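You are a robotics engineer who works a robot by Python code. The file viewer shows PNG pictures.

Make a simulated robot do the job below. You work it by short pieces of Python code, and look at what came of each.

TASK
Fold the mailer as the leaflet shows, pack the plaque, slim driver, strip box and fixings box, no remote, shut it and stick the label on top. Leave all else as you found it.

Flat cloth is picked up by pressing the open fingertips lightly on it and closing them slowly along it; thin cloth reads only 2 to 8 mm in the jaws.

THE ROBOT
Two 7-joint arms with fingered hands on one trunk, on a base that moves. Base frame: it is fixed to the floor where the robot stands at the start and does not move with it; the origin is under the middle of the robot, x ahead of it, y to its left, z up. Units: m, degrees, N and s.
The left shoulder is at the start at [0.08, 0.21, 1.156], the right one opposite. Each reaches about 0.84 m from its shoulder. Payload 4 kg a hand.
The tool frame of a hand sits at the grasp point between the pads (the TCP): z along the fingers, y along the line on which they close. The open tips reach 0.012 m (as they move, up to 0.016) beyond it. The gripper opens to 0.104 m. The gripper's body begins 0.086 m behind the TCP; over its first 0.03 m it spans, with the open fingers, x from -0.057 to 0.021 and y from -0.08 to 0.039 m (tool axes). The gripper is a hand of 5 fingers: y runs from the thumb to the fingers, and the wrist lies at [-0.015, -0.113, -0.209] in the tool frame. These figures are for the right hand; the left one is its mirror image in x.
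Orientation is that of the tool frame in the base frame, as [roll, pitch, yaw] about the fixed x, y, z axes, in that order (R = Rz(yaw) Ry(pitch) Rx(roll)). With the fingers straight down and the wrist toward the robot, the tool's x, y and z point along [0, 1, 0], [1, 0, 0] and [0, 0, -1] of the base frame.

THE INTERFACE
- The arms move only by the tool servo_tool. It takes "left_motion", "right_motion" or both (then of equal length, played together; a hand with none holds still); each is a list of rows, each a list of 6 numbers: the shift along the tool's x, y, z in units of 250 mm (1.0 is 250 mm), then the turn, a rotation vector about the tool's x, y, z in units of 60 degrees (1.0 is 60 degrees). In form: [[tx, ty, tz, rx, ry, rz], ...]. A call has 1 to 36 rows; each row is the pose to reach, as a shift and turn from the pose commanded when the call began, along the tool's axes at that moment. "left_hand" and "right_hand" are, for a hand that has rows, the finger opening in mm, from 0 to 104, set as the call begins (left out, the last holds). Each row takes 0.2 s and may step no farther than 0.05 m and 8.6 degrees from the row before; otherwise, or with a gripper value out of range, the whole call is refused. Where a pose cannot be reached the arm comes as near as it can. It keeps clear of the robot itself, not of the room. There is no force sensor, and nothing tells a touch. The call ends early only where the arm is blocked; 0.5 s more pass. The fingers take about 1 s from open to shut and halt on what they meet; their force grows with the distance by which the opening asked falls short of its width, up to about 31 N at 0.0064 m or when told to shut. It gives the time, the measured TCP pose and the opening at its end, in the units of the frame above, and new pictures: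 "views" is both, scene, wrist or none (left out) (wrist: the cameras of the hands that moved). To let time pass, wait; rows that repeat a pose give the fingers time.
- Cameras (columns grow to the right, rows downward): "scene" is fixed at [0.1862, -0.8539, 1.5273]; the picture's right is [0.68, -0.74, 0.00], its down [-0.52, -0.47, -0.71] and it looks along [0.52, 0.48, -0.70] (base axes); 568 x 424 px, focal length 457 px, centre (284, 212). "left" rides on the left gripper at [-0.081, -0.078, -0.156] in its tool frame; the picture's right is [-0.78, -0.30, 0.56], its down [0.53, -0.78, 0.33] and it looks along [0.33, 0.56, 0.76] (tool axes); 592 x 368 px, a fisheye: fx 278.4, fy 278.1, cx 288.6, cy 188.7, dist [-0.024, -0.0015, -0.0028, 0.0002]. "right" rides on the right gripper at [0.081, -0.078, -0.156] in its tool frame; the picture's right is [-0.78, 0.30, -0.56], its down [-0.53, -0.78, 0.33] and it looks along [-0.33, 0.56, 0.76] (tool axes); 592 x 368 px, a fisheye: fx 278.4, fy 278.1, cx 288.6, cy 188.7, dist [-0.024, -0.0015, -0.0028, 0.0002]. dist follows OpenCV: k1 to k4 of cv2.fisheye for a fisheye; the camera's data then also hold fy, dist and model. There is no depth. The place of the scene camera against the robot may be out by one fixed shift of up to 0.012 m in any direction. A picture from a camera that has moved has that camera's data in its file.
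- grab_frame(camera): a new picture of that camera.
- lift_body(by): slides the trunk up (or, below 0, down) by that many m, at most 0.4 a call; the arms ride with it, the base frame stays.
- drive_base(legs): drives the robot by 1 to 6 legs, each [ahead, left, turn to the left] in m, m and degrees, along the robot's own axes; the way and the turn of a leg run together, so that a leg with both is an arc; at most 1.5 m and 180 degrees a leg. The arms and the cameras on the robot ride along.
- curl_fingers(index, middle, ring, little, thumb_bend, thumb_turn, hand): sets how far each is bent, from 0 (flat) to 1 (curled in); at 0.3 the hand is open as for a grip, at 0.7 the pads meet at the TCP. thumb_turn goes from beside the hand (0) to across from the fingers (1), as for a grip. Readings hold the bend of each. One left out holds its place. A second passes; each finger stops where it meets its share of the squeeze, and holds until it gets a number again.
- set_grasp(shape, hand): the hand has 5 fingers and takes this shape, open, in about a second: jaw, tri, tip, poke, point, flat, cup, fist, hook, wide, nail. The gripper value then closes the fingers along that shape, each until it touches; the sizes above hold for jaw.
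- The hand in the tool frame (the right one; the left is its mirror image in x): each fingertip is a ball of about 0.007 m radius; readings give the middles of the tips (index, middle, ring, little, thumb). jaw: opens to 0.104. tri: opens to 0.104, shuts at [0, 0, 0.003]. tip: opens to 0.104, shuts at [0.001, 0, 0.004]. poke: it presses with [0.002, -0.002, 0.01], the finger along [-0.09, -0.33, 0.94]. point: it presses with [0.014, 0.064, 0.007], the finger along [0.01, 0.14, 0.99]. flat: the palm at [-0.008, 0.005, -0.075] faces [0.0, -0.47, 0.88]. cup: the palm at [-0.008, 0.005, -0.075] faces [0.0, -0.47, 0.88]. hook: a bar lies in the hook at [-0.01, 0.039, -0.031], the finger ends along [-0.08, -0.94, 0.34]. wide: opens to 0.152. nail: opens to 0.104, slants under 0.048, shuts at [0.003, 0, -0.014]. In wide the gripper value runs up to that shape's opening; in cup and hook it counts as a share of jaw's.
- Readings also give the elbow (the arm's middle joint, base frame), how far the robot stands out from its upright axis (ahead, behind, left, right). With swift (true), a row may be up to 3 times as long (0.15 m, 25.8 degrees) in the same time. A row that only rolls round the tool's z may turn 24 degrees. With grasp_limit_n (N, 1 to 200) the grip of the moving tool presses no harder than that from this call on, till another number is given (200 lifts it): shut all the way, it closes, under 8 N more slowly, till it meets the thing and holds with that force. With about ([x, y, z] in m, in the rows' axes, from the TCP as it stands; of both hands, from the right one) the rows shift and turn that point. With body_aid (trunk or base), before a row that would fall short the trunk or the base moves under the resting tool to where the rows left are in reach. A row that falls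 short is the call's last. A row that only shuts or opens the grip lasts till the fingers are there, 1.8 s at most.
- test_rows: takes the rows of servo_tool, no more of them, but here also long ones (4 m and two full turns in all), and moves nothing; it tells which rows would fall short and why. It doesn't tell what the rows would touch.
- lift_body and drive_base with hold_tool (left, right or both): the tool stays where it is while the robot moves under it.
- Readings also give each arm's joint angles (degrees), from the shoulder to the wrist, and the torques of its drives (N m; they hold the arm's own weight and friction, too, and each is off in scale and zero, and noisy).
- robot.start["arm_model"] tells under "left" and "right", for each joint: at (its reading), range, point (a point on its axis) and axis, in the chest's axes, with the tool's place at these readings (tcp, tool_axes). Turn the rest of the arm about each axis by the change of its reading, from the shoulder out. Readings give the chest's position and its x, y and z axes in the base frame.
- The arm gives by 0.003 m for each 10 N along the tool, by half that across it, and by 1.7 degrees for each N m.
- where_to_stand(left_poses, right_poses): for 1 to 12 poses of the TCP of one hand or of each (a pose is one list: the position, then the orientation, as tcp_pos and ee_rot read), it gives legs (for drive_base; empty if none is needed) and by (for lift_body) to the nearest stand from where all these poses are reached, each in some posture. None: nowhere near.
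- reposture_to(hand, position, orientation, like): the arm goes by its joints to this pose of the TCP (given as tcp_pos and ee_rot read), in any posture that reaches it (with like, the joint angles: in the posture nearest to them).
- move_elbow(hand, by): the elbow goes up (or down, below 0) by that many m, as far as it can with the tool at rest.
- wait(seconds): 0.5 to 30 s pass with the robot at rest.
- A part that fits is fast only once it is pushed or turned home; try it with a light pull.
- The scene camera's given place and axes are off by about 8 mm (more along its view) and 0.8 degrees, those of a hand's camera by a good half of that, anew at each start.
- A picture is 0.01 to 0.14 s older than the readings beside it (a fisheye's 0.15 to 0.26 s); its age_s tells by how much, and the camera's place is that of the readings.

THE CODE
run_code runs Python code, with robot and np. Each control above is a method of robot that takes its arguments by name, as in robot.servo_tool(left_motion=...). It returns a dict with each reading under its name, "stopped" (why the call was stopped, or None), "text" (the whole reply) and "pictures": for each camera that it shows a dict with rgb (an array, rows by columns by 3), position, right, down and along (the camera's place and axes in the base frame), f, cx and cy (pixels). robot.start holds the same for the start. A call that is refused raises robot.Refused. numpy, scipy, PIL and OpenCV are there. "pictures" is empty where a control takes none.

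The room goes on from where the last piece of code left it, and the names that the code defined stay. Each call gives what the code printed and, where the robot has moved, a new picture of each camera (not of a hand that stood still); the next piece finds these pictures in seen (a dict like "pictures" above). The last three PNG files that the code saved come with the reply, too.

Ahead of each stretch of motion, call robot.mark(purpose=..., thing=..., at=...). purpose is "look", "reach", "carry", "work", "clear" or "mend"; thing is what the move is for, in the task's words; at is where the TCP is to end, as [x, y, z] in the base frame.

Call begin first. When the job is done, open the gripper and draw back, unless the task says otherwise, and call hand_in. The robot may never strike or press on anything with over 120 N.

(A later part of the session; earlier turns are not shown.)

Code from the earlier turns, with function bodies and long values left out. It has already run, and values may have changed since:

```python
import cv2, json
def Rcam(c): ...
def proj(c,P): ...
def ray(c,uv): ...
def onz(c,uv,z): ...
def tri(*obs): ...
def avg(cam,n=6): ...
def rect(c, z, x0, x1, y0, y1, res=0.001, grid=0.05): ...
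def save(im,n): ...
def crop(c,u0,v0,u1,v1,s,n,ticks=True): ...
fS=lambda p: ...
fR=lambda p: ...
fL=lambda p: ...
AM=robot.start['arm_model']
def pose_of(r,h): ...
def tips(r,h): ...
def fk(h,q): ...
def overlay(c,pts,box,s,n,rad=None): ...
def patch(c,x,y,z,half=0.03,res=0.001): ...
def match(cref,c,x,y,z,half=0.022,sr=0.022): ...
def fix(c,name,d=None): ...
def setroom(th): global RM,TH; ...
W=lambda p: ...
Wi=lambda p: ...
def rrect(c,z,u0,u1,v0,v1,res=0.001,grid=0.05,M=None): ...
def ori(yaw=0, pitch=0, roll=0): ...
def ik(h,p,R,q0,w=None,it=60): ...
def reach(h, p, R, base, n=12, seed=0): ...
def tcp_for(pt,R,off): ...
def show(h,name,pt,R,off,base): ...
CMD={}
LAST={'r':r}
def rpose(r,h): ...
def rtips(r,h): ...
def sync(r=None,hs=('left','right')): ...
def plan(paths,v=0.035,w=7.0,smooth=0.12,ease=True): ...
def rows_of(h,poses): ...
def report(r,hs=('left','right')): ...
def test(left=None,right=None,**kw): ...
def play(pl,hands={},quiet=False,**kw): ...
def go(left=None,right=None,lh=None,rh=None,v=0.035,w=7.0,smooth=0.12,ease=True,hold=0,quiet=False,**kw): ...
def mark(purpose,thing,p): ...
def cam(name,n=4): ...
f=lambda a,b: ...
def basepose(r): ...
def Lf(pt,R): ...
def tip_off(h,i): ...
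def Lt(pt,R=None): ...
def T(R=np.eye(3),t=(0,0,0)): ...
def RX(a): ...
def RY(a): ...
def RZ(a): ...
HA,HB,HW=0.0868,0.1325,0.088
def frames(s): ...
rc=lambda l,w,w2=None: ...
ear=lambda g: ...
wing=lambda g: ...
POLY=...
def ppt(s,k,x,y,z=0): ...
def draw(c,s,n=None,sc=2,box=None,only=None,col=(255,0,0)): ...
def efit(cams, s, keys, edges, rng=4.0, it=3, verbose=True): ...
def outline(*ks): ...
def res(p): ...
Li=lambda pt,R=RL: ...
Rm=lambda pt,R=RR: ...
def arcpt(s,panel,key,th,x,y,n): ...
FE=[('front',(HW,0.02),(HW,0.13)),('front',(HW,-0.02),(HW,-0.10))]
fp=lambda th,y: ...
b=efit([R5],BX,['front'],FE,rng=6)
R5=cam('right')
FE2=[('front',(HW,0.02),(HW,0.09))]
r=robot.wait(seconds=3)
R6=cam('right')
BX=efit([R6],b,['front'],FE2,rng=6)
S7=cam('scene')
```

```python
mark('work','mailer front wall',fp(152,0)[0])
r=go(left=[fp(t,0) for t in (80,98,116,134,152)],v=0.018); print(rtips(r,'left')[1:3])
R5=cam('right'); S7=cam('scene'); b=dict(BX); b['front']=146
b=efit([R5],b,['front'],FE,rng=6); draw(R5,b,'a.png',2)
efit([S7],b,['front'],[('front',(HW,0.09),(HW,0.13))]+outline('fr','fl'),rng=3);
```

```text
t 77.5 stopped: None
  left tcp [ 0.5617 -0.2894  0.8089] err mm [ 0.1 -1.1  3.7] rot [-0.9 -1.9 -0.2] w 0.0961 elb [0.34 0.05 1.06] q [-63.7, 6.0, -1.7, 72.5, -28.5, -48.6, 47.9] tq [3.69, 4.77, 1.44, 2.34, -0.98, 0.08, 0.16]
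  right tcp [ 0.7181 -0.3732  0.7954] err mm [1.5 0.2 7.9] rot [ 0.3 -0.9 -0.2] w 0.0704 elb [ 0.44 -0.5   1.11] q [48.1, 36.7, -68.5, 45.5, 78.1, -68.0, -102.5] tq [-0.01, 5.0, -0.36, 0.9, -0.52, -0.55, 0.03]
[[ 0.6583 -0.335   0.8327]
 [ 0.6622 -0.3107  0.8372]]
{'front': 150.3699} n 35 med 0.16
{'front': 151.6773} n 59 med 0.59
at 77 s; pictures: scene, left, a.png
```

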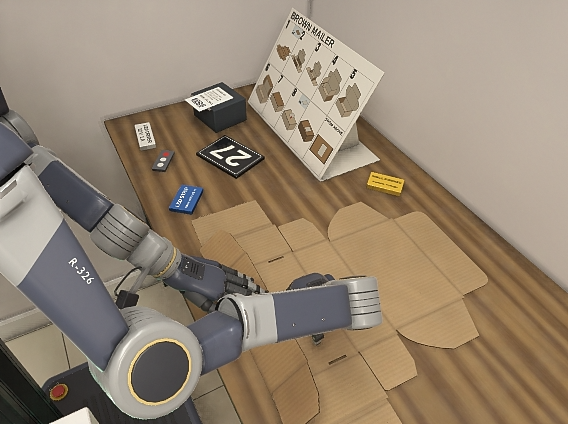

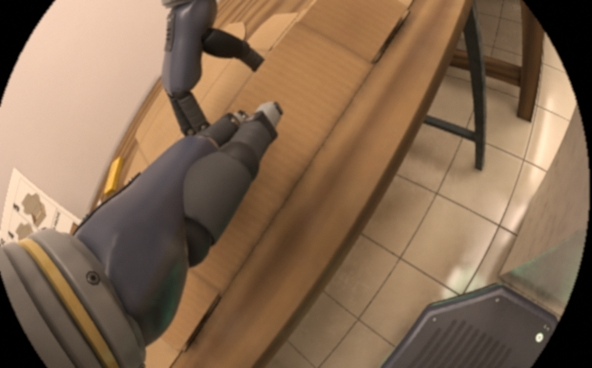

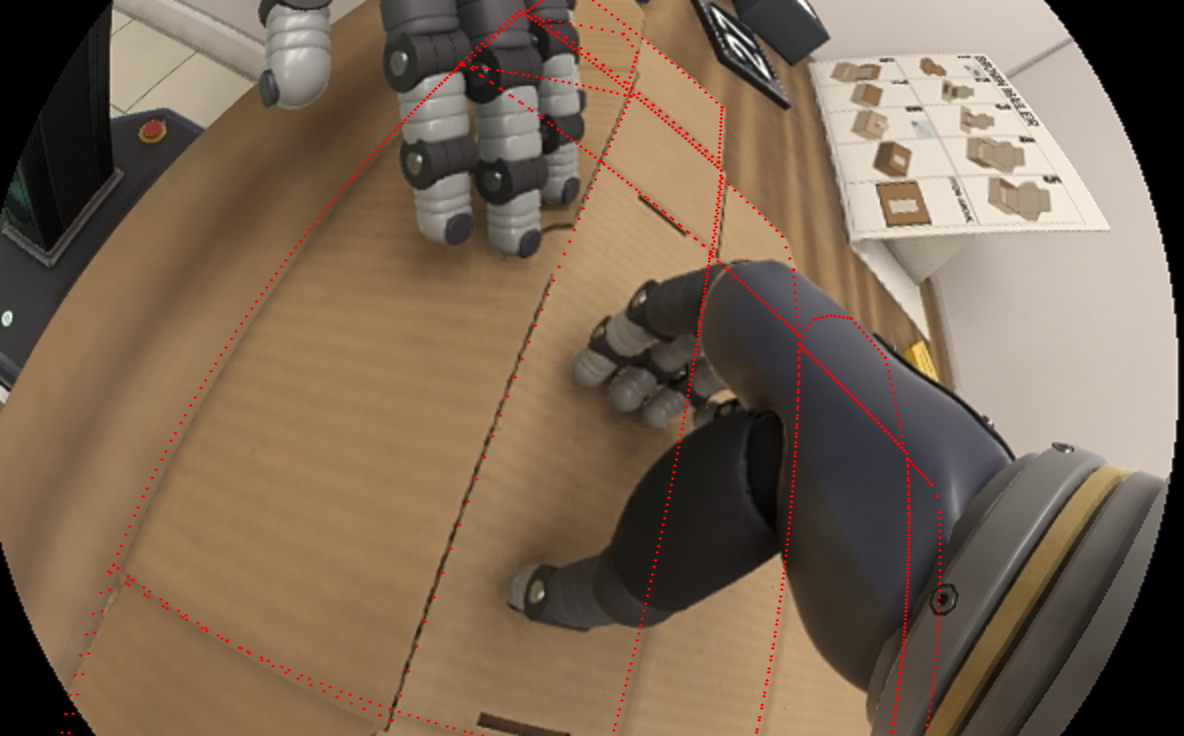

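```python
b=efit([S7],BX,['u','v','yaw'],outline('tuck','wl','wr','bl','br'),rng=4); b['front']=143
b=efit([R5],b,['front'],FE,rng=6); BX=b
mark('clear','mailer front wall',fp(70,0)[0])
r=go(left=[fp(t,0) for t in (130,110,90,70)],v=0.025,quiet=True)
R5=cam('right'); S7=cam('scene'); b=dict(BX); b['front']=87
b=efit([S7],b,['u','v','yaw'],outline('tuck','wl','wr','bl','br'),rng=4)
draw(R5,b,'a.png',2); draw(S7,b,'b.png',4,(160,200,360,424))
```

```text
{'u': 0.694, 'v': -0.3328, 'yaw': -2.2138} n 264 med 0.26
{'front': 138.0285} n 38 med 0.33
{'u': 0.6942, 'v': -0.3327, 'yaw': -2.24} n 264 med 0.27
at 79 s; pictures: scene, left, a.png, b.png
```

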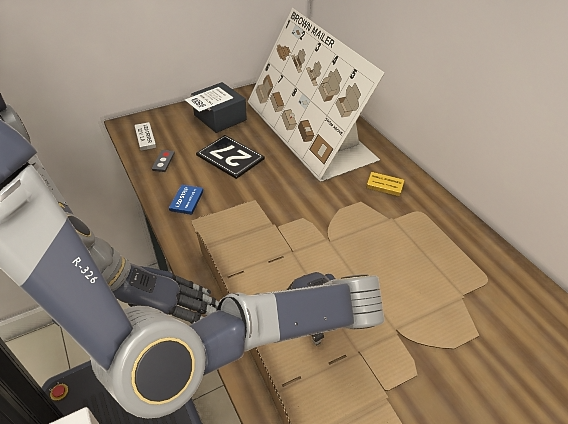

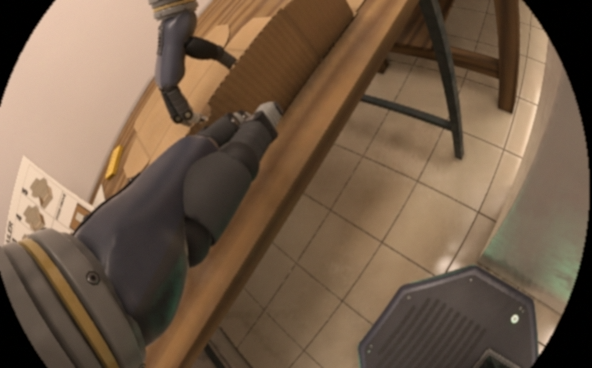

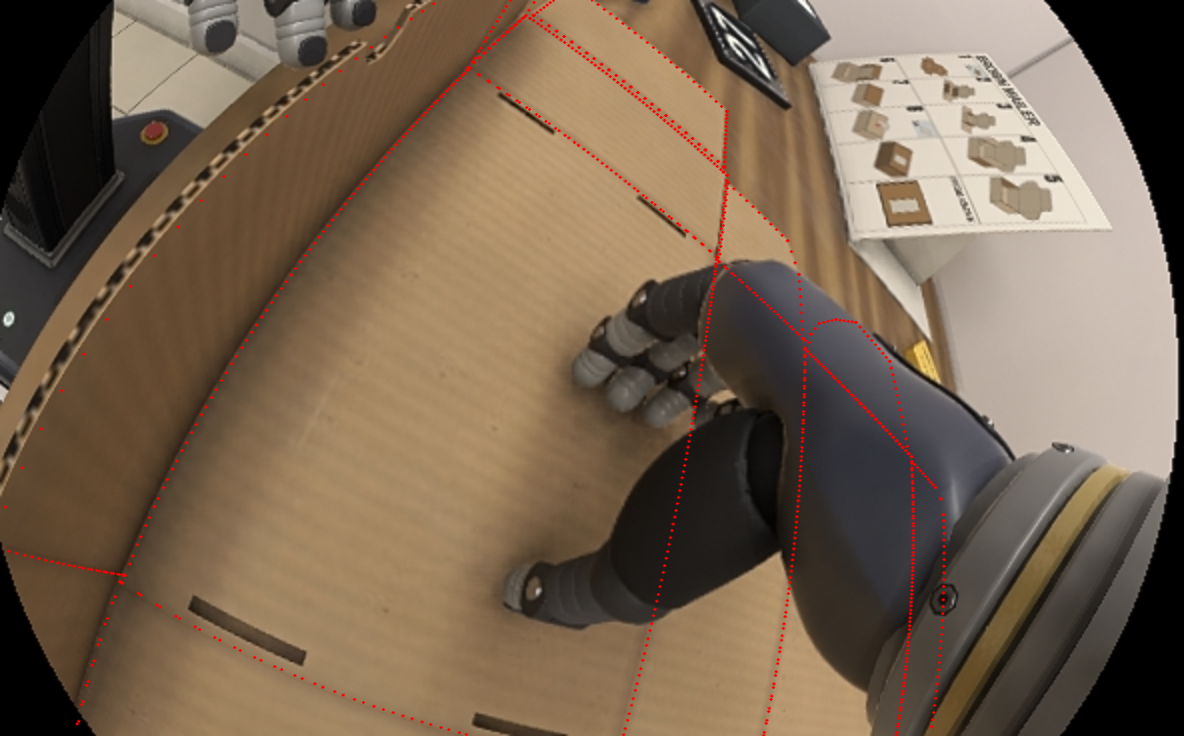

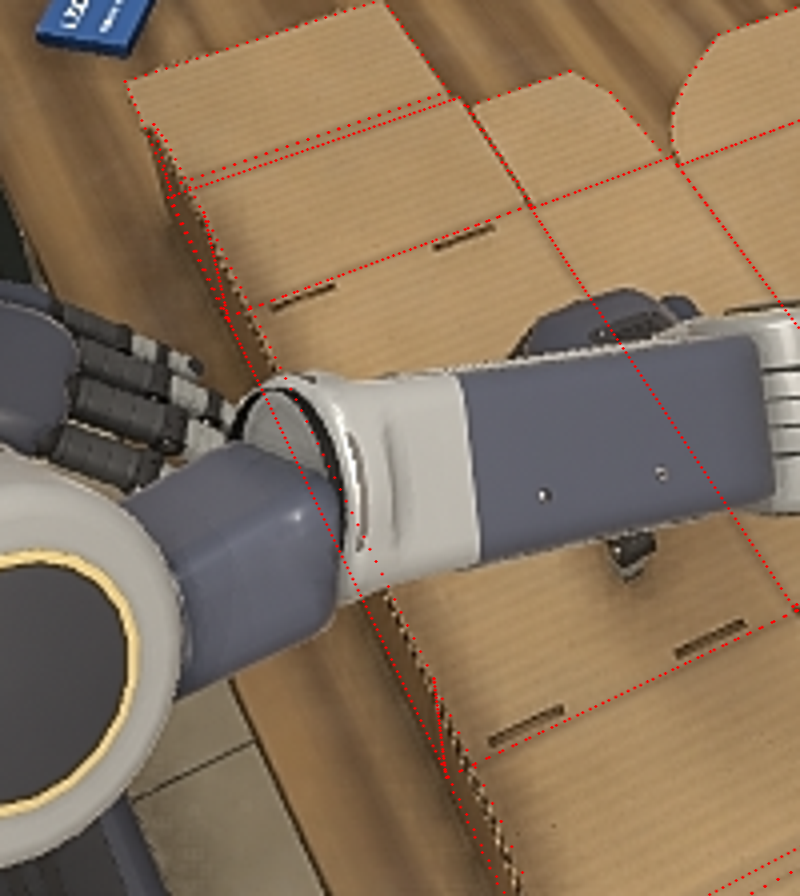

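```python
b['front']=86; BX=b
def hand_caps(h,tipsT):
    # capsules in the tool frame (a,b,r,name); tipsT as read for that hand
    m=1 if h=='right' else -1; M=lambda x,y,z:np.array([m*x,y,z]); C=[]
    wr=M(-0.015,-0.113,-0.209); f=np.array([0,0.6,0.8]); e=np.array([0,0.88,0.47]); n=np.array([0,-0.47,0.88])
    C.append((wr,wr+0.001*f,0.052,'wrist')); C.append((wr,wr+0.085*f,0.04,'link'))
    for x in (0.006,-0.015,-0.040):
        p=M(x,0.005,-0.075)-0.013*n; C.append((p-0.06*e,p+0.022*e,0.014,'palm'))
    C.append((M(0.081,-0.078,-0.156)-0.012*np.array([-m*0.33,0.56,0.76]),M(0.081,-0.078,-0.156)-0.014*np.array([-m*0.33,0.56,0.76]),0.023,'cam'))
    for i,(x,ee,L) in enumerate(((0.009,0.024,0.080),(-0.011,0.030,0.085),(-0.029,0.026,0.080),(-0.046,0.016,0.066))):
        b0=M(x,0.005,-0.075)+ee*e-0.004*n; t=np.array(tipsT[i]); d=t-b0; l=np.linalg.norm(d); nn=np.array([0,d[2],-d[1]]); nn/=np.linalg.norm(nn)
        mid=b0+0.55*d+nn*0.8*np.sqrt(max(0,L*L-l*l))/2
        C.append((b0,mid,0.0095,'f%d'%i)); C.append((mid,t,0.0075,'t%d'%i))
    b0=M(0.004,-0.04,-0.095); t=np.array(tipsT[4]); d=t-b0; l=np.linalg.norm(d); nn=np.array([m*0.4,-d[2],d[1]]); nn[1:]/=np.linalg.norm(nn[1:]); nn/=np.linalg.norm(nn)
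    mid=b0+0.5*d+nn*0.7*np.sqrt(max(0,0.102**2-l*l))/2
    C.append((b0,mid,0.016,'thumb')); C.append((mid,t,0.009,'tt'))
    return C
def cap_pts(C,p,R):
    P=[];Rr=[];N=[]
    for a,b_,r_,nm in C:
        k=max(2,int(np.linalg.norm(b_-a)/0.005)); P.append(np.linspace(a,b_,k)); Rr+=[r_]*k; N+=[nm]*k
    return np.vstack(P)@R.T+p,np.array(Rr),N
def poly_dist(q,pl):
    pl=np.array(pl); a=pl; b_=np.roll(pl,-1,0); d=b_-a
    t=np.clip(((q[:,None,:2]-a)*d).sum(2)/(d*d).sum(1),0,1); e=np.linalg.norm(q[:,None,:2]-a-t[...,None]*d,axis=2).min(1)
    cr=d[:,0]*(q[:,None,1]-a[:,1])-d[:,1]*(q[:,None,0]-a[:,0]); ins=(cr>=0).all(1)|(cr<=0).all(1)
    return np.hypot(np.where(ins,0,e),q[:,2]+0.001)-0.001
OBST={'table':((0.538,-0.765,0.75),(1.23,0.48,0.780)),'cab':((-1,-1.5,0),(0.355,-0.43,0.945)),'strip':((0.59,0,0.78),(0.69,0.115,0.80)),'leaf':((0.96,-0.04,0.78),(1.16,0.40,1.08))}
def clear(h,pose,tipsT,s,thr=0.006,other=None,skip=()):
    P,Rr,N=cap_pts(hand_caps(h,tipsT),*pose); out={}
    def add(k,d):
        for i in np.where(d<thr)[0]:
            key=N[i]+'-'+k
            if key not in skip: out[key]=min(out.get(key,99),round(d[i]*1000))
    if s is not None:
        F=s if 'floor' in s else frames(s)
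        for k,pl in POLY.items(): add(k,poly_dist((P-F[k][:3,3])@F[k][:3,:3],pl)-Rr)
    for k,(lo,hi) in OBST.items(): add(k,np.linalg.norm(np.maximum(np.maximum(np.array(lo)-P,P-np.array(hi)),0),axis=1)-Rr)
    if other is not None:
        Q,Rq,_=cap_pts(hand_caps(other[0],other[2]),*other[1]); add('other',(np.linalg.norm(P[:,None]-Q[None],axis=2)-Rq).min(1)-Rr-0.01)
    return out
def draw_hand(im,c,h,pose,tipsT,sc,u0=0,v0=0,col=(0,255,0)):
    P,Rr,N=cap_pts(hand_caps(h,tipsT),*pose); Pw=W(P)
    for uv,d,r_ in list(zip(proj(c,Pw),np.linalg.norm(Pw-c['position'],axis=1),Rr))[::2]:
        cv2.circle(im,(int((uv[0]-u0+.5)*sc),int((uv[1]-v0+.5)*sc)),int(r_/d*c['f']*sc),col,1)
    return im
r=LAST['r']
im=draw(S7,BX,None,4,(60,220,420,400),only=[' '])
for h in ('left','right'): draw_hand(im,S7,h,rpose(r,h),r[h+'_fingertips'],4,60,220)
save(im,'a.png')
L5=cam('left'); im=draw(L5,BX,None,4,(130,0,330,180),only=[' ']); save(draw_hand(im,L5,'right',rpose(r,'right'),r['right_fingertips'],4,130,0),'b.png')
```

```text
at 79 s; pictures: a.png, b.png
```

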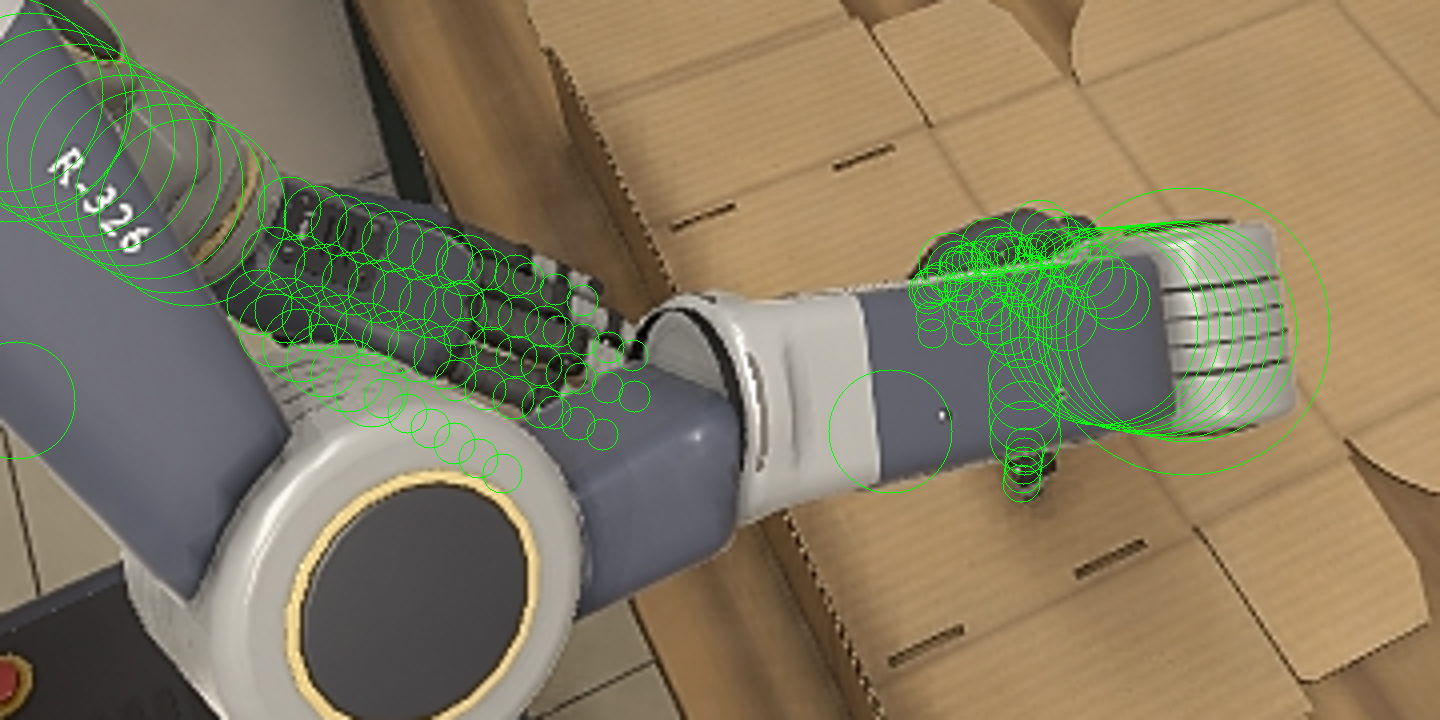

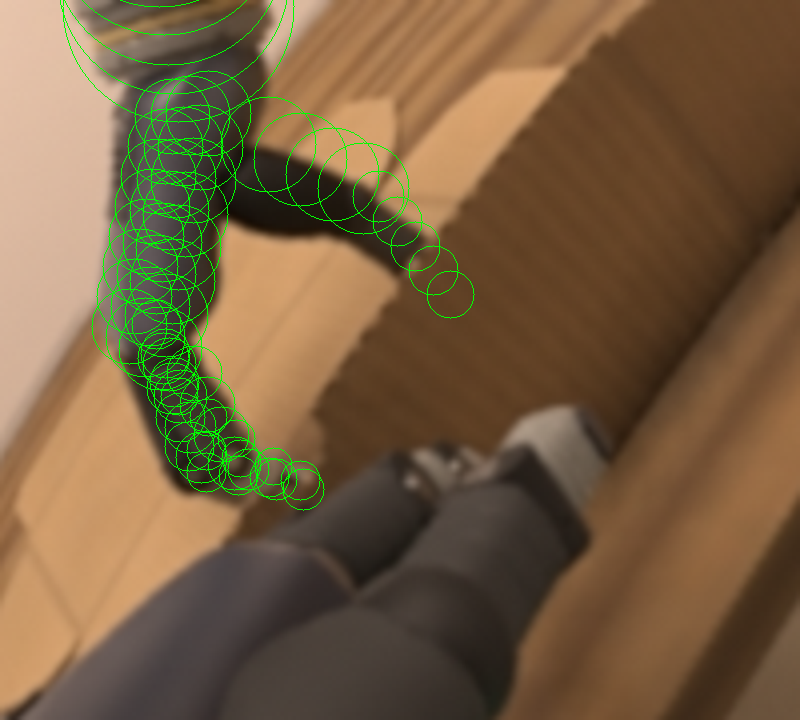

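```python
import inspect
src=inspect.getsource(hand_caps) if False else None
def hand_caps(h,tipsT):
    m=1 if h=='right' else -1; M=lambda x,y,z:np.array([m*x,y,z]); C=[]
    wr=M(-0.015,-0.113,-0.209); f=np.array([0,0.6,0.8]); e=np.array([0,0.88,0.47]); n=np.array([0,-0.47,0.88])
    C.append((wr,wr+0.001*f,0.048,'wrist')); C.append((wr,wr+0.085*f,0.037,'link'))
    for x in (0.006,-0.015,-0.040):
        p=M(x,0.005,-0.075)-0.013*n; C.append((p-0.06*e,p+0.022*e,0.014,'palm'))
    cp=M(0.081,-0.078,-0.156); ca=np.array([-m*0.33,0.56,0.76]); C.append((cp-0.012*ca,cp-0.014*ca,0.023,'cam'))
    for i,(x,ee,L) in enumerate(((0.009,0.024,0.080),(-0.011,0.030,0.085),(-0.029,0.026,0.080),(-0.046,0.016,0.066))):
        b0=M(x,0.005,-0.075)+ee*e-0.004*n; t=np.array(tipsT[i]); d=t-b0; l=np.linalg.norm(d); nn=np.array([0,d[2],-d[1]]); nn/=np.linalg.norm(nn)
        mid=b0+0.55*d+nn*0.9*np.sqrt(max(0,L*L-l*l))/2
        C.append((b0,mid,0.0095,'f%d'%i)); C.append((mid,t,0.0075,'t%d'%i))
    b0=M(0.004,-0.028,-0.082); t=np.array(tipsT[4]); d=t-b0; l=np.linalg.norm(d); nn=np.array([m*0.3,-d[2],d[1]]); nn[1:]/=np.linalg.norm(nn[1:]); nn/=np.linalg.norm(nn)
    mid=b0+0.45*d+nn*0.7*np.sqrt(max(0,0.093**2-l*l))/2
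    C.append((b0,mid,0.015,'thumb')); C.append((mid,t,0.0085,'tt'))
    return C
def jaw(h,w):
    m=1 if h=='right' else -1; y=w/2000+0.007
    return [[m*0.006,y,0.0035],[-m*0.011,y,0.004],[-m*0.028,y+0.001,0],[-m*0.042,y+0.001,-0.014],[0,-y-0.001,0.002]]
def bo(s,yaw=0,pitch=0,roll=0): return ori(s['yaw']+yaw,pitch,roll)
def bp(s,a,b_,h): return ppt(s,'floor',a,b_,h)
def st_(s,**k): d=dict(s); d.update(k); return d
B=basepose(LAST['r']); print(B)
T1=st_(BX,u=0.65,v=-0.355,yaw=25)
LI=np.array([-0.0127,0.095,-0.023]); LT=[LI,[0.0117,0.1053,-0.0189],[0.0332,0.0976,-0.0232],[0.0538,0.0741,-0.0333],[0,0.03,-0.04]]
def stick(s,th,yaw,dn,rho=0.075,y=0.112,n=0.0095,roll=0):
    R=bo(s,yaw,28-dn,roll); return (tcp_for(arcpt(s,'back','back',th,rho,y,n),R,LI),R)
sched=[(22,-105,15),(35,-107,15),(50,-110,16),(70,-112,18),(90,-112,20),(110,-108,24),(125,-104,28),(136,-100,30)]
Rh=bo(T1,0,-3); holdp=(tcp_for(bp(T1,-0.022,0.075,0.007),Rh,jaw('right',104)[1]),Rh)
for th,yw,dn in sched:
    s=st_(T1,back=th); ps=stick(T1,th,yw,dn); o=reach('left',*ps,B,n=4)
    print(th,clear('left',ps,LT,s,other=('right',holdp,jaw('right',104))),'| R',clear('right',holdp,jaw('right',104),s),len(o),o[0][1].round(0) if o else None)
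o=reach('right',*holdp,B); print(o[0])
```

```text
(np.float64(0.2558826495546182), np.float64(-0.14759593374110427), np.float64(0.6360608414263047), np.float64(1.3562))
22 {'f0-back': 4, 't0-back': -4, 'f0-bl': -5, 't0-bl': -5, 't0-lid': 1, 'f1-lid': 2, 't1-lid': 3, 'palm-wl': -15, 'f0-wl': -4, 't0-wl': -2, 'f1-wl': -10, 't1-wl': 1, 'f2-wl': -5, 'f3-wl': -1, 'thumb-table': 5} | R {'t0-floor': 0, 't1-floor': 0, 't2-floor': 3, 'thumb-front': -2, 't0-table': 2, 't1-table': 2, 't2-table': 5} 4 [ -11.   34.   36.   23.   34.  -65. -117.]
35 {'f0-back': 5, 't0-back': -2, 'f0-bl': -2, 't0-bl': -2, 't0-lid': 1, 'palm-wl': -10, 'f0-wl': -4, 't0-wl': -2, 'f1-wl': 1} | R {'t0-floor': 0, 't1-floor': 0, 't2-floor': 3, 'thumb-front': -2, 't0-table': 2, 't1-table': 2, 't2-table': 5} 4 [ -22.   41.   82.   29.   -3.  -72. -125.]
50 {'t0-back': 0, 'f0-bl': 3, 't0-bl': 1, 't0-lid': 3, 'palm-wl': -7, 'f0-wl': 0, 't0-wl': 2} | R {'t0-floor': 0, 't1-floor': 0, 't2-floor': 3, 'thumb-front': -2, 't0-table': 2, 't1-table': 2, 't2-table': 5} 4 [ -23.   34.   55.   36.   19.  -76. -116.]
70 {'t0-back': 0, 't0-bl': 4, 't0-lid': 4} | R {'t0-floor': 0, 't1-floor': 0, 't2-floor': 3, 'thumb-front': -2, 't0-table': 2, 't1-table': 2, 't2-table': 5} 4 [ -22.   27.   33.   46.   33.  -77. -106.]
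90 {'t0-back': 0} | R {'t0-floor': 0, 't1-floor': 0, 't2-floor': 3, 'thumb-front': -2, 't0-table': 2, 't1-table': 2, 't2-table': 5} 4 [-28.  22.  34.  56.  34. -78. -99.]
110 {'t0-back': 0} | R {'t0-floor': 0, 't1-floor': 0, 't2-floor': 3, 'thumb-front': -2, 't0-table': 2, 't1-table': 2, 't2-table': 5} 4 [-38.  14.  34.  68.  34. -74. -88.]
125 {'t0-back': 0} | R {'t0-floor': 0, 't1-floor': 0, 't2-floor': 3, 'thumb-front': -2, 't0-table': 2, 't1-table': 2, 't2-table': 5} 4 [-44.   8.  33.  75.  32. -70. -76.]
136 {'t0-back': 0} | R {'t0-floor': 0, 't1-floor': 0, 't2-floor': 3, 'thumb-front': -2, 'link-lid': 5, 'wrist-tuck': -21, 'link-tuck': -12, 't0-table': 2, 't1-table': 2, 't2-table': 5} 4 [-50.   4.  32.  79.  30. -65. -67.]
(np.float64(33.775344221540244), array([ 41.6617, -32.2247, -14.2317,  97.4912,  26.778 , -48.9324, -69.9479]), array([ 0.2002, -0.2432,  1.1129]), array([ 0.4541, -0.368 ,  1.011 ]))
at 79 s; pictures: none, as the robot has not moved
```

```python
import itertools
def pen(d,ign=()): return sum((4-v)**2 for k,v in d.items() if v<4 and k not in ign)
for th in (20,30,42,55,70):
    s=frames(st_(T1,back=th)); best=[]
    for yw,dn,ro,rho in itertools.product((-90,-97,-104,-112,-120),(0,5,10,15),(0,-15,15),(0.065,0.078)):
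        ps=stick(T1,th,yw,dn,rho=rho,y=0.116,roll=ro); d=clear('left',ps,LT,s)
        best.append((pen(d,('t0-back',)),yw,dn,ro,rho,d))
    best.sort(key=lambda t:t[0])
    for x in best[:3]: print(th,x)
```

```text
20 (448, -97, 10, -15, 0.078, {'t0-back': -2, 'f0-bl': -4, 't0-bl': -4, 't0-lid': 2, 'palm-wl': -6, 'f0-wl': 0, 't0-wl': 1, 'f1-wl': 1, 't1-table': 5, 't2-table': 1, 't3-table': -2, 'thumb-table': -7, 'tt-table': 0})
20 (457, -90, 10, -15, 0.078, {'t0-back': -2, 'f0-bl': -8, 't0-bl': -6, 't0-lid': 2, 'palm-wl': 0, 'f0-wl': 3, 't0-wl': 3, 'f1-wl': 1, 't1-table': 5, 't2-table': 1, 't3-table': -2, 'thumb-table': -7, 'tt-table': 0})
20 (464, -90, 15, -15, 0.078, {'t0-back': -4, 'f0-bl': -7, 't0-bl': -7, 't0-lid': 1, 'palm-wl': -7, 'f0-wl': 1, 't0-wl': 2, 'f1-wl': -3, 't1-wl': 5, 'f2-wl': 2, 't1-table': 4, 't2-table': 1, 't3-table': 0, 'thumb-table': 3})
30 (63, -120, 5, -15, 0.078, {'t0-back': 0, 't0-bl': 3, 't0-lid': 3, 'palm-wl': 1, 'f0-wl': 3, 't0-wl': 3, 'thumb-table': -3, 'tt-table': 3})
30 (82, -104, 5, -15, 0.078, {'t0-back': 0, 'f0-bl': 1, 't0-bl': 0, 't0-lid': 3, 'palm-wl': 3, 'f0-wl': 2, 't0-wl': 3, 'thumb-table': -3, 'tt-table': 3})
30 (96, -112, 5, -15, 0.078, {'t0-back': 0, 'f0-bl': 6, 't0-bl': 2, 't0-lid': 3, 'palm-wl': -2, 'f0-wl': 2, 't0-wl': 3, 'thumb-table': -3, 'tt-table': 3})
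42 (0, -120, 0, 15, 0.078, {'t0-back': 0, 't1-back': 6, 't0-bl': 4, 't0-lid': 4, 't1-lid': 4, 't0-wl': 6, 'thumb-table': 5})
42 (1, -112, 0, 15, 0.078, {'t0-back': 0, 't0-bl': 3, 't0-lid': 4, 't0-wl': 5, 'thumb-table': 5})
42 (1, -120, 5, -15, 0.065, {'t0-back': 0, 't0-bl': 4, 'thumb-table': 3})
55 (0, -112, 0, 0, 0.065, {'t0-back': 0, 't0-bl': 4, 'thumb-table': 5})
55 (0, -112, 0, 0, 0.078, {'t0-back': 0, 't0-bl': 4, 't0-lid': 4})
55 (0, -112, 0, -15, 0.065, {'t0-back': 0, 't0-bl': 4, 'thumb-table': 5})
70 (0, -112, 0, 0, 0.065, {'t0-back': 0, 't0-bl': 5})
70 (0, -112, 0, 0, 0.078, {'t0-back': 0, 't0-bl': 5, 't0-lid': 4})
70 (0, -112, 0, -15, 0.065, {'t0-back': 0, 't0-bl': 5})
at 79 s; pictures: none, as the robot has not moved
```

```python
def tipsof(h): return LAST['r'][h+'_fingertips']
def check(left=None,right=None,s=None,tl=None,tr=None,thr=0.006,**kw):
    paths={h:x for h,x in (('left',left),('right',right)) if x is not None}
    pl=plan(paths,**kw); N=len(next(iter(pl.values()))); TP={'left':tl if tl is not None else tipsof('left'),'right':tr if tr is not None else tipsof('right')}
    F=frames(s) if s is not None else None
    for h in pl:
        o='left' if h=='right' else 'right'; worst={}
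        for i in range(N):
            d=clear(h,pl[h][i],TP[h],F,thr,other=(o,pl[o][i] if o in pl else CMD[o],TP[o]))
            for k,v in d.items():
                if k not in worst or v<worst[k][0]: worst[k]=(v,i)
        print(h,N,worst)
    test(left,right,**kw)
Lx=lambda pt,R:(tcp_for(pt,R,LI),R)
Rp=bo(BX,0,4); pin=ppt(BX,'front',0.058,-0.07,-0.001); p,R=CMD['right']
lp=[Lx((0.53,-0.25,0.90),ori(-35)),Lx((0.60,-0.08,0.92),ori(-60,5)),Lx(bp(T1,0.175,0.27,0.09),bo(T1,-108,12)),Lx(bp(T1,0.175,0.27,0.085),bo(T1,-108,12))]
rp=[(p+[0,0,0.09],ori(75)),(np.array([0.66,-0.32,0.925]),ori(35)),(pin+[-0.004,0,0.065],Rp),(pin,Rp)]
check(lp,rp,BX,tr=jaw('right',50))
```

```text
left 18 {}
right 18 {}
18 rows: left hand would fall short: row 15, 16, 17, 18 (row 15: joint 1 at its end (1 is at the shoulder); short by 0.014 m and 2.0 degrees; another posture of the arm reaches the last pose; with body_aid the robot looks for a place from which the rows are in reach)
left fingertips at the last pose, as now bent (base frame): [[0.646, -0.263, 0.869], [0.666, -0.278, 0.866], [0.689, -0.274, 0.868], [0.715, -0.252, 0.872], [0.626, -0.214, 0.882]]
right fingertips at the last pose, as now bent (base frame): [[0.528, -0.453, 0.838], [0.522, -0.469, 0.838], [0.517, -0.484, 0.842], [0.511, -0.498, 0.855], [0.447, -0.428, 0.833]]
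at 79 s; pictures: scene
```

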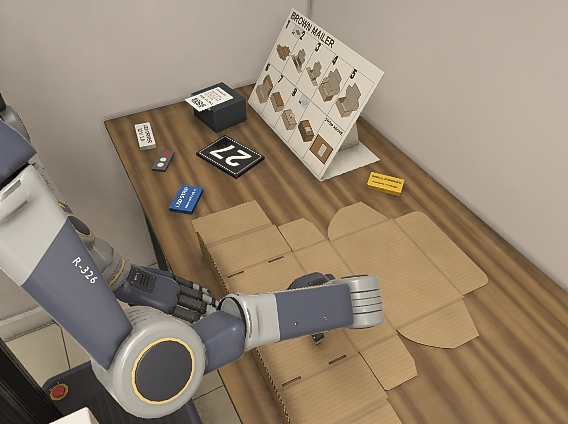

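```python
def tq(left=None,right=None,**kw):
    paths={h:x for h,x in (('left',left),('right',right)) if x is not None}
    pl=plan(paths,**kw); N=len(next(iter(pl.values())))
    ix=np.unique(np.linspace(0,N-1,min(N,36)).round().astype(int))
    t=robot.test_rows(**{h+'_motion':rows_of(h,[pl[h][i] for i in ix]) for h in pl}); return N,t['text'].split('\n')[0][:330],t
pre=Lx(bp(T1,0.175,0.24,0.07),bo(T1,-108,15))
rest=[stick(T1,32,-110,5,0.078,0.116)]+[stick(T1,th,yw,dn) for th,yw,dn in sched[3:]]
for nm,pth in [('a',[Lx((0.56,-0.27,0.895),ori(-35)),Lx((0.70,-0.16,0.89),ori(-55,5)),pre]),
               ('b',[Lx((0.56,-0.27,0.895),ori(-30)),Lx((0.75,-0.08,0.89),ori(-30,5)),pre]),
               ('c',[Lx((0.56,-0.27,0.895),ori(-45,10)),Lx((0.68,-0.2,0.89),ori(-80,15)),pre])]:
    print(nm,tq(pth)[:2]); print('  ',tq(pth+rest)[:2])
print(tq(pth)[2].keys())
for ps in [pre]+rest[:1]:
    for o in reach('left',*ps,B,n=8)[:4]: print(round(o[0]),o[1].round(0),o[2].round(2),o[3].round(2))
```

```text
a (14, 'every row is in reach')
   (23, 'every row is in reach')
b (19, 'every row is in reach')
   (27, 'every row is in reach')
c (14, 'every row is in reach')
   (22, 'every row is in reach')
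dict_keys(['stopped', 'text', 'every row is in reach', 'left fingertips at the last pose, as now bent (base frame)', 'pictures'])
25 [  -2.   28.   41.   42.   27.  -90. -122.] [0.46 0.05 1.08] [0.7  0.19 0.98]
24 [  -3.   29.   45.   42.   25.  -91. -123.] [0.46 0.04 1.09] [0.7  0.19 0.98]
24 [  -4.   29.   47.   42.   24.  -91. -123.] [0.46 0.04 1.09] [0.7  0.19 0.98]
24 [  -5.   30.   51.   42.   21.  -91. -124.] [0.47 0.04 1.09] [0.7  0.19 0.98]
at 79 s; pictures: scene
```

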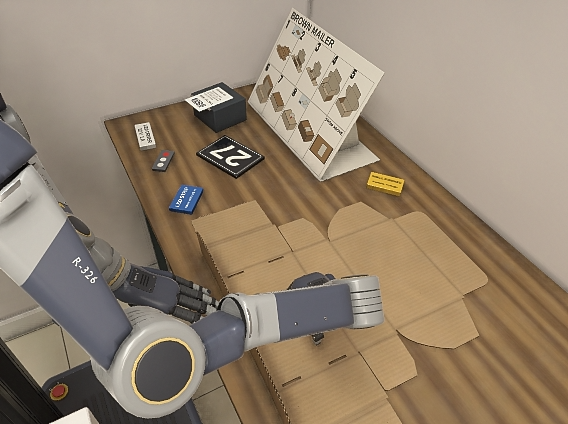

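```python
pre=Lx(bp(T1,0.175,0.25,0.055),bo(T1,-105,15))
lp=[Lx((0.56,-0.25,0.90),ori(-35)),Lx((0.70,-0.13,0.89),ori(-55,5)),Lx(bp(T1,0.175,0.25,0.075),bo(T1,-100,12)),pre]
check(lp,rp,BX,tr=jaw('right',50))
mark('reach','mailer front wall',pin)
r=go(left=lp,right=rp,rh=50,v=[0.035,0.035,0.035,0.025])
r=robot.curl_fingers(thumb_bend=1.0,thumb_turn=0.45,hand='left'); LAST['r']=r; print(r['left_fingertips'],r['left_bend'])
R5=cam('right'); draw(R5,BX,'a.png',2)
```

```text
left 18 {}
right 18 {}
18 rows: every row is in reach
left fingertips at the last pose, as now bent (base frame): [[0.649, -0.282, 0.839], [0.669, -0.297, 0.837], [0.692, -0.291, 0.839], [0.717, -0.269, 0.841], [0.626, -0.234, 0.85]]
right fingertips at the last pose, as now bent (base frame): [[0.528, -0.453, 0.838], [0.522, -0.469, 0.838], [0.517, -0.484, 0.842], [0.511, -0.498, 0.855], [0.447, -0.428, 0.833]]
t 84.6 stopped: None
  left tcp [0.7006 0.0318 0.7888] err mm [ 0.  -0.5 -1.4] rot [ 0.1 -0.3  0.3] w 0.0961 elb [0.46 0.04 1.08] q [-4.6, 27.4, 51.6, 43.0, 22.9, -89.3, -124.9] tq [0.37, 7.32, -1.08, 2.55, 1.03, -0.51, -0.02]
  right tcp [ 0.608  -0.2602  0.8398] err mm [ 2.9 -1.   0. ] rot [-0.1 -0.2  0. ] w 0.0499 elb [ 0.36 -0.54  1.11] q [79.7, 34.0, -145.7, 100.1, -24.3, -61.7, 85.2] tq [0.55, 3.02, 1.72, 5.44, -0.82, 0.08, 0.04]
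[[-0.0114, 0.0954, -0.0255], [0.0106, 0.1057, -0.0192], [0.032, 0.0976, -0.0232], [0.0539, 0.0698, -0.0295], [-0.0382, 0.0408, -0.048]] [0.0, 0.0, 0.0, 0.08, 0.97, 0.06]
at 86 s; pictures: scene, right, left, a.png
```

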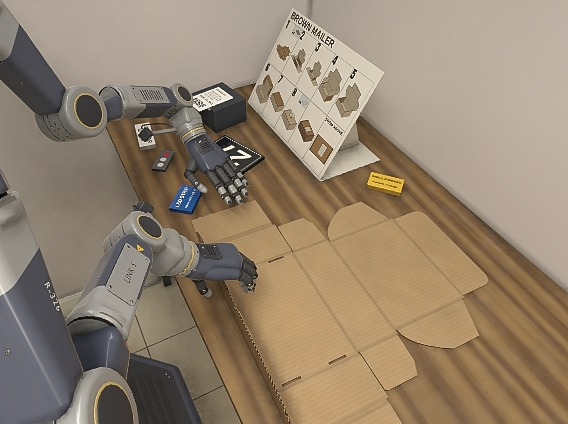

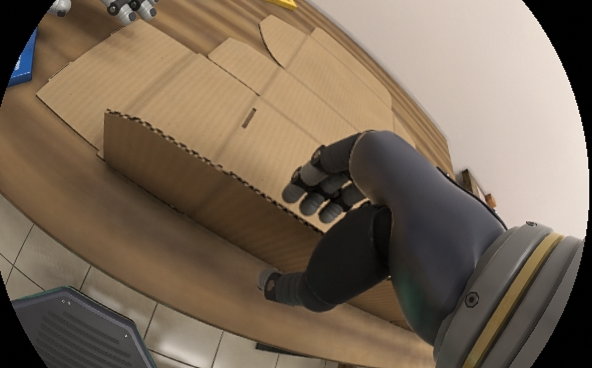

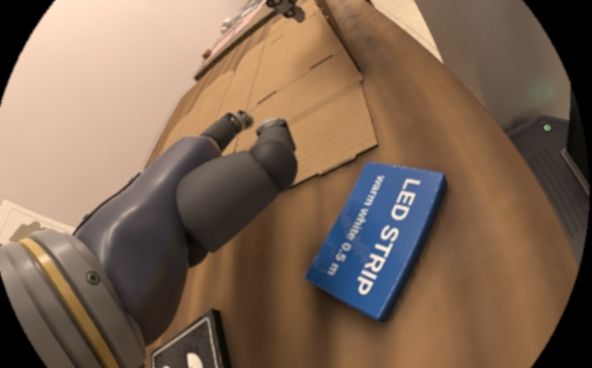

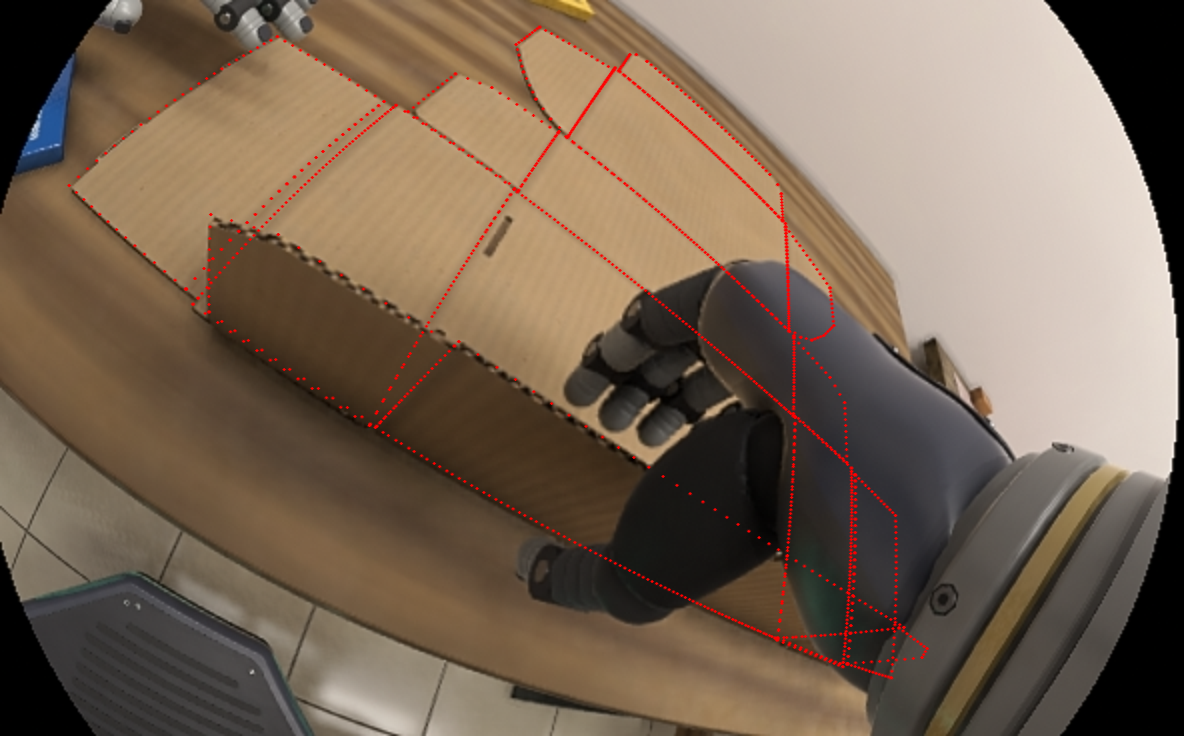

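```python
def carry(h,s0,s1M):
    # pose of hand h if the floor frame goes from s0 to matrix s1M
    M=s1M@np.linalg.inv(frames(s0)['floor']); p,R=CMD[h]; return (M[:3,:3]@p+M[:3,3],M[:3,:3]@R)
def rolled(s,phi,up=0): return T(np.eye(3),(0,0,up))@frames(s)['floor']@T(np.eye(3),(0,-HB,0))@T(RX(phi))@T(np.eye(3),(0,HB,0))
def lerp(s0,s1,t): return st_(s0,**{k:s0[k]+(s1[k]-s0[k])*t for k in ('u','v','yaw')})
rp=[carry('right',BX,rolled(lerp(BX,T1,t),0,0.002)) for t in (0.33,0.66,1)]+[carry('right',BX,rolled(T1,12,0.002))]
print(tq(right=rp)[:2])
print(tq(right=rp+[rp[2],holdp])[:2])
mark('reach','mailer front wall',pin)
r=go(right=[CMD['right']],rh=0,hold=2); print(r['right_fingertips'],r['left_fingertips'][4],r['left_bend'])
```

```text
(7, 'right hand would fall short: row 2, 3, 4, 5, 6, 7 (row 2: joint 3 at its end (1 is at the shoulder); short by 0.023 m and 6.0 degrees; another posture of the arm reaches the last pose; with body_aid the robot looks for a place from which the rows are in reach)')
(10, 'right hand would fall short: row 2, 3, 4, 5, 6, 7, 8, 9, 10 (row 2: joint 3 at its end (1 is at the shoulder); short by 0.023 m and 6.0 degrees; another posture of the arm reaches the last pose; with body_aid the robot looks for a place from which the rows are in reach)')
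t 88.8 stopped: None
  left tcp [0.7005 0.0319 0.7888] err mm [-0.  -0.4 -1.4] rot [ 0.1 -0.3  0.3] w 0.0506 elb [0.46 0.04 1.08] q [-4.7, 27.4, 51.6, 43.0, 22.9, -89.3, -124.9] tq [0.44, 7.59, -1.06, 2.58, 0.99, -0.57, -0.03]
  right tcp [ 0.608  -0.2599  0.8398] err mm [ 2.9 -0.7  0. ] rot [-0.1 -0.1  0.5] w 0.0003 elb [ 0.36 -0.54  1.12] q [79.7, 34.2, -145.7, 100.1, -24.2, -61.5, 85.1] tq [0.9, 3.52, 1.56, 5.28, -0.74, -0.04, 0.12]
[[0.0064, 0.0016, 0.0042], [-0.0103, 0.002, 0.004], [-0.0283, 0.0016, 0.0013], [-0.0416, 0.0014, -0.0126], [-0.0006, -0.0092, 0.0019]] [-0.0379, 0.0411, -0.0473] [0.0, 0.0, 0.0, 0.06, 0.98, 0.06]
at 89 s; pictures: scene, right
```

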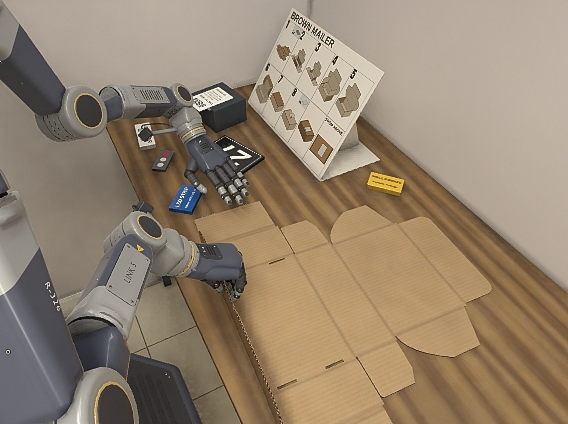

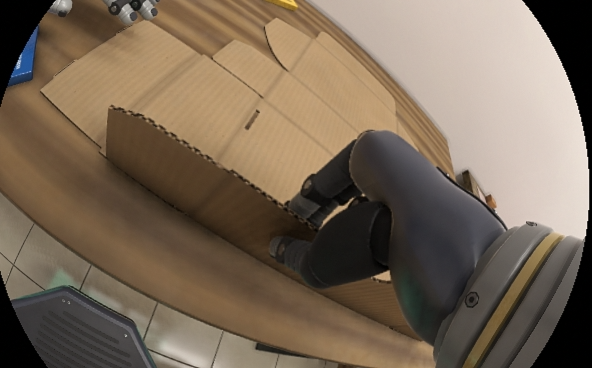

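```python
S7=cam('scene'); BX=efit([S7],st_(BX,yaw=-4,u=0.696,v=-0.336),['u','v','yaw'],outline('tuck','wl','wr','bl','br','ir'),rng=6)
def allik(h,p,R,base,n=40):
    o=reach(h,p,R,base,n=n); return o
for nm,ps in [('now',CMD['right']),('T1',carry('right',BX,rolled(T1,0,0.002))),('roll',carry('right',BX,rolled(T1,12,0.002))),('hold',holdp)]:
    rs=np.random.RandomState(1); sols=[]
    Rb=RZ(B[2]); c=np.array([B[0],B[1],B[3]])
    for i in range(30):
        q0=np.array([rs.uniform(20,105),rs.uniform(10,60),rs.uniform(-145,-60),95,rs.uniform(-60,60),-60,rs.uniform(-90,90)])
        q,e,P=ik('right',Rb.T@(ps[0]-c),Rb.T@ps[1],q0)
        if e<1e-3 and q[1]>0: sols.append(q)
    sols.sort(key=lambda q:-q[2]); print(nm,len(sols),[s.round(0) for s in sols[:1]])
draw(S7,BX,'a.png',3,(140,170,520,424))
```

```text
{'u': 0.6895, 'v': -0.3358, 'yaw': -4.4279} n 269 med 0.3
now 13 [array([  47.,   50., -144.,  100.,  -13.,  -70.,  113.])]
T1 0 []
roll 10 [array([ 107.,   61., -147.,  108.,   51.,  -15.,   -2.])]
hold 0 []
at 89 s; pictures: a.png
```

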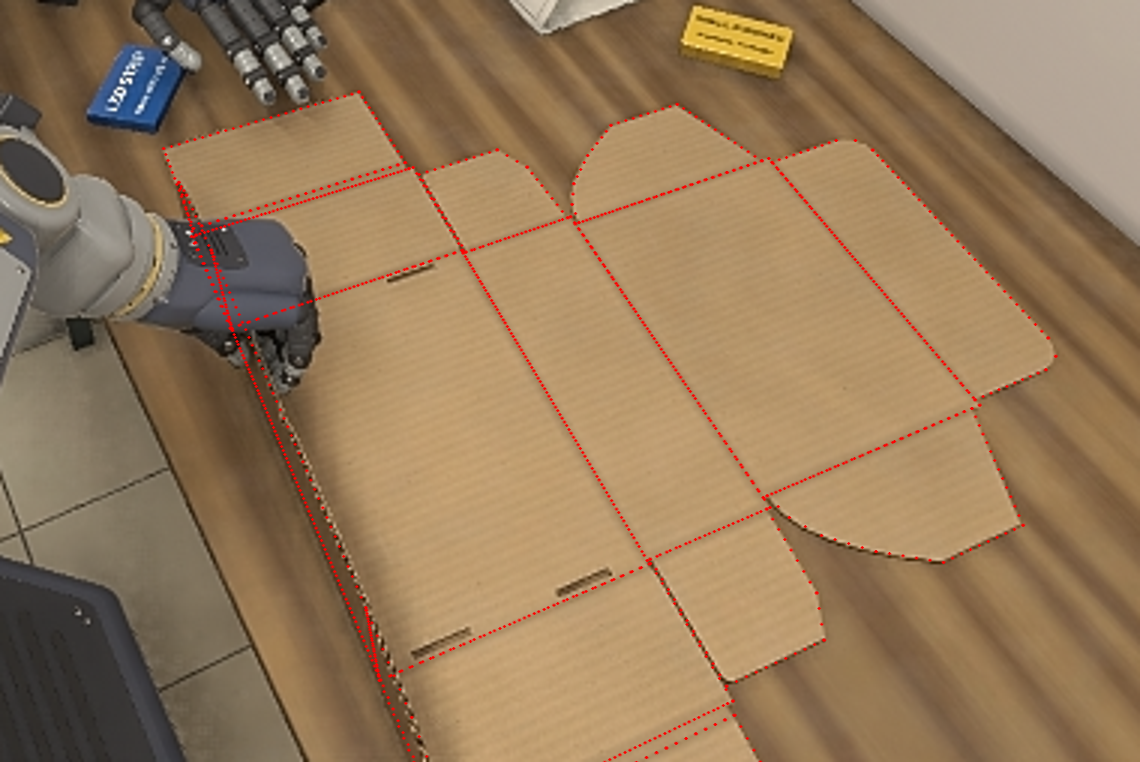

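```python
def fam(h,ps,B,n=14,sign=1):
    rs=np.random.RandomState(1); sols=[]; Rb=RZ(B[2]); c=np.array([B[0],B[1],B[3]]); rg=np.array(AM[h]['range']); m=1 if h=='right' else -1
    for i in range(n):
        q0=np.array([m*rs.uniform(20,105),sign*rs.uniform(10,60),m*rs.uniform(-145,-30)*sign,80,rs.uniform(-60,60),-60,rs.uniform(-90,90)])
        q,e,P=ik(h,Rb.T@(ps[0]-c),Rb.T@ps[1],q0)
        if e<1e-3 and q[1]*sign>0: sols.append((min((q-rg[:,0]).min(),(rg[:,1]-q).min()),q.round(0),(Rb@P[3]+c).round(2)))
    sols.sort(key=lambda t:-t[0]); return sols[0] if sols else None
for B2 in [(0.25,-0.118,-25,1.356),(0.22,-0.118,-30,1.356),(0.22,-0.118,-40,1.356)]:
    print(B2)
    for nm,ps in [('now',CMD['right']),('T1',carry('right',BX,rolled(T1,0,0.002))),('roll',carry('right',BX,rolled(T1,12,0.002))),('hold',holdp)]: print(' ',nm,fam('right',ps,B2))
    for ps in [pre,rest[0],rest[2],rest[-1]]:
        o=reach('left',*ps,B2,n=4); print('   L',o[0][1].round(0) if o else None)
```

```text
(0.25, -0.118, -25, 1.356)
  now (np.float64(30.60253098045513), array([  41.,   30., -116.,   88.,  -11.,  -52.,   67.]), array([ 0.28, -0.49,  1.1 ]))
  T1 (np.float64(15.286906523062441), array([  88.,   32., -132.,   95.,   38.,  -34.,  -20.]), array([ 0.15, -0.49,  1.11]))
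  roll (np.float64(23.515854877964685), array([  83.,   33., -117.,   95.,   61.,  -47.,  -31.]), array([ 0.16, -0.5 ,  1.11]))
  hold (np.float64(18.943047564502024), array([  80.,   25., -128.,   86.,   26.,  -37.,   -9.]), array([ 0.18, -0.47,  1.09]))
   L [ -76.  -23.   99.   58.   80.  -75. -111.]
   L [   8.   27.   62.   32.   26.  -82. -132.]
   L [-32.   6.  60.  75.  40. -80. -98.]
   L [-53. -18.  41.  92.  39. -53. -50.]
(0.22, -0.118, -30, 1.356)
  now (np.float64(67.72468838807838), array([ -2.,   5., -45.,  79., -14., -45.,  27.]), array([ 0.19, -0.36,  1.06]))
  T1 (np.float64(32.123447471999725), array([  67.,   28., -115.,   88.,   40.,  -37.,  -22.]), array([ 0.15, -0.48,  1.09]))
  roll (np.float64(47.29102269375073), array([ 60.,  10., -76.,  87.,  47., -66., -45.]), array([ 0.16, -0.38,  1.06]))
  hold (np.float64(43.85025882682856), array([  63.,   12., -102.,   78.,   27.,  -45.,  -27.]), array([ 0.16, -0.4 ,  1.06]))
   L [ -77.  -36.   83.   53.  103.  -65. -113.]
   L [  19.   35.   81.   25.    2.  -82. -138.]
   L [ -23.   12.   65.   71.   33.  -85. -103.]
   L [-49. -17.  47.  90.  41. -56. -55.]
(0.22, -0.118, -40, 1.356)
  now (np.float64(70.19078386326305), array([-16.,  14., -45.,  72.,  -9., -45.,  29.]), array([ 0.19, -0.36,  1.06]))
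  T1 (np.float64(64.50889319268492), array([ 41.,   9., -76.,  81.,  37., -50., -45.]), array([ 0.13, -0.37,  1.06]))
  roll (np.float64(60.93428542733942), array([ 37.,  27., -81.,  79.,  60., -54., -36.]), array([ 0.16, -0.46,  1.09]))
  hold (np.float64(69.15969848488784), array([ 25.,  16., -77.,  71.,  31., -44., -26.]), array([ 0.16, -0.41,  1.07]))
   L [ -60.  -35.   84.   53.   99.  -70. -116.]
   L [  29.   32.   80.   31.    5.  -88. -140.]
   L [-66. -24.  80.  75.  73. -63. -88.]
   L [-48. -31.  45.  94.  49. -46. -49.]
at 89 s; pictures: none, as the robot has not moved
```

```python
mark('work','mailer',CMD['right'][0])
r=robot.drive_base(legs=[[-0.015,0.044,0],[0,0,-28.5]],hold_tool='both'); LAST['r']=r; report(r); B=basepose(r); print(np.round(B,3)); sync()
S7=cam('scene'); BX=efit([S7],BX,['u','v','yaw'],outline('tuck','wl','wr','bl','br','ir'),rng=6)
rp=[carry('right',BX,rolled(lerp(BX,T1,t),0,0.002)) for t in (0.33,0.66,1)]+[carry('right',BX,rolled(T1,12,0.002))]
print(tq(right=rp+[rp[2],holdp])[:2]); print(tq(left=rest)[:2])
```

```text
t 94.8 stopped: None
  left tcp [0.7005 0.0312 0.7887] err mm [-0.  -1.  -1.5] rot [ 0.  -0.1 -0.3] w 0.0504 elb [0.47 0.01 1.06] q [13.0, 15.8, 62.1, 58.4, 28.1, -97.0, -127.2] tq [0.27, 5.17, -1.16, 2.94, 0.97, -0.6, -0.02]
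  right tcp [ 0.6082 -0.2602  0.8398] err mm [ 3.1 -1.   0. ] rot [ 0.  -0.   0.2] w 0.0003 elb [ 0.25 -0.46  1.09] q [39.2, 25.3, -108.3, 85.0, -9.1, -49.0, 55.4] tq [0.53, 3.92, 1.5, 5.08, -0.34, 0.57, 0.14]
[  0.241  -0.104 -27.93    1.355]
{'u': 0.6853, 'v': -0.3387, 'yaw': -5.9788} n 266 med 0.32
(10, 'every row is in reach')
(10, 'every row is in reach')
at 95 s; pictures: scene
```

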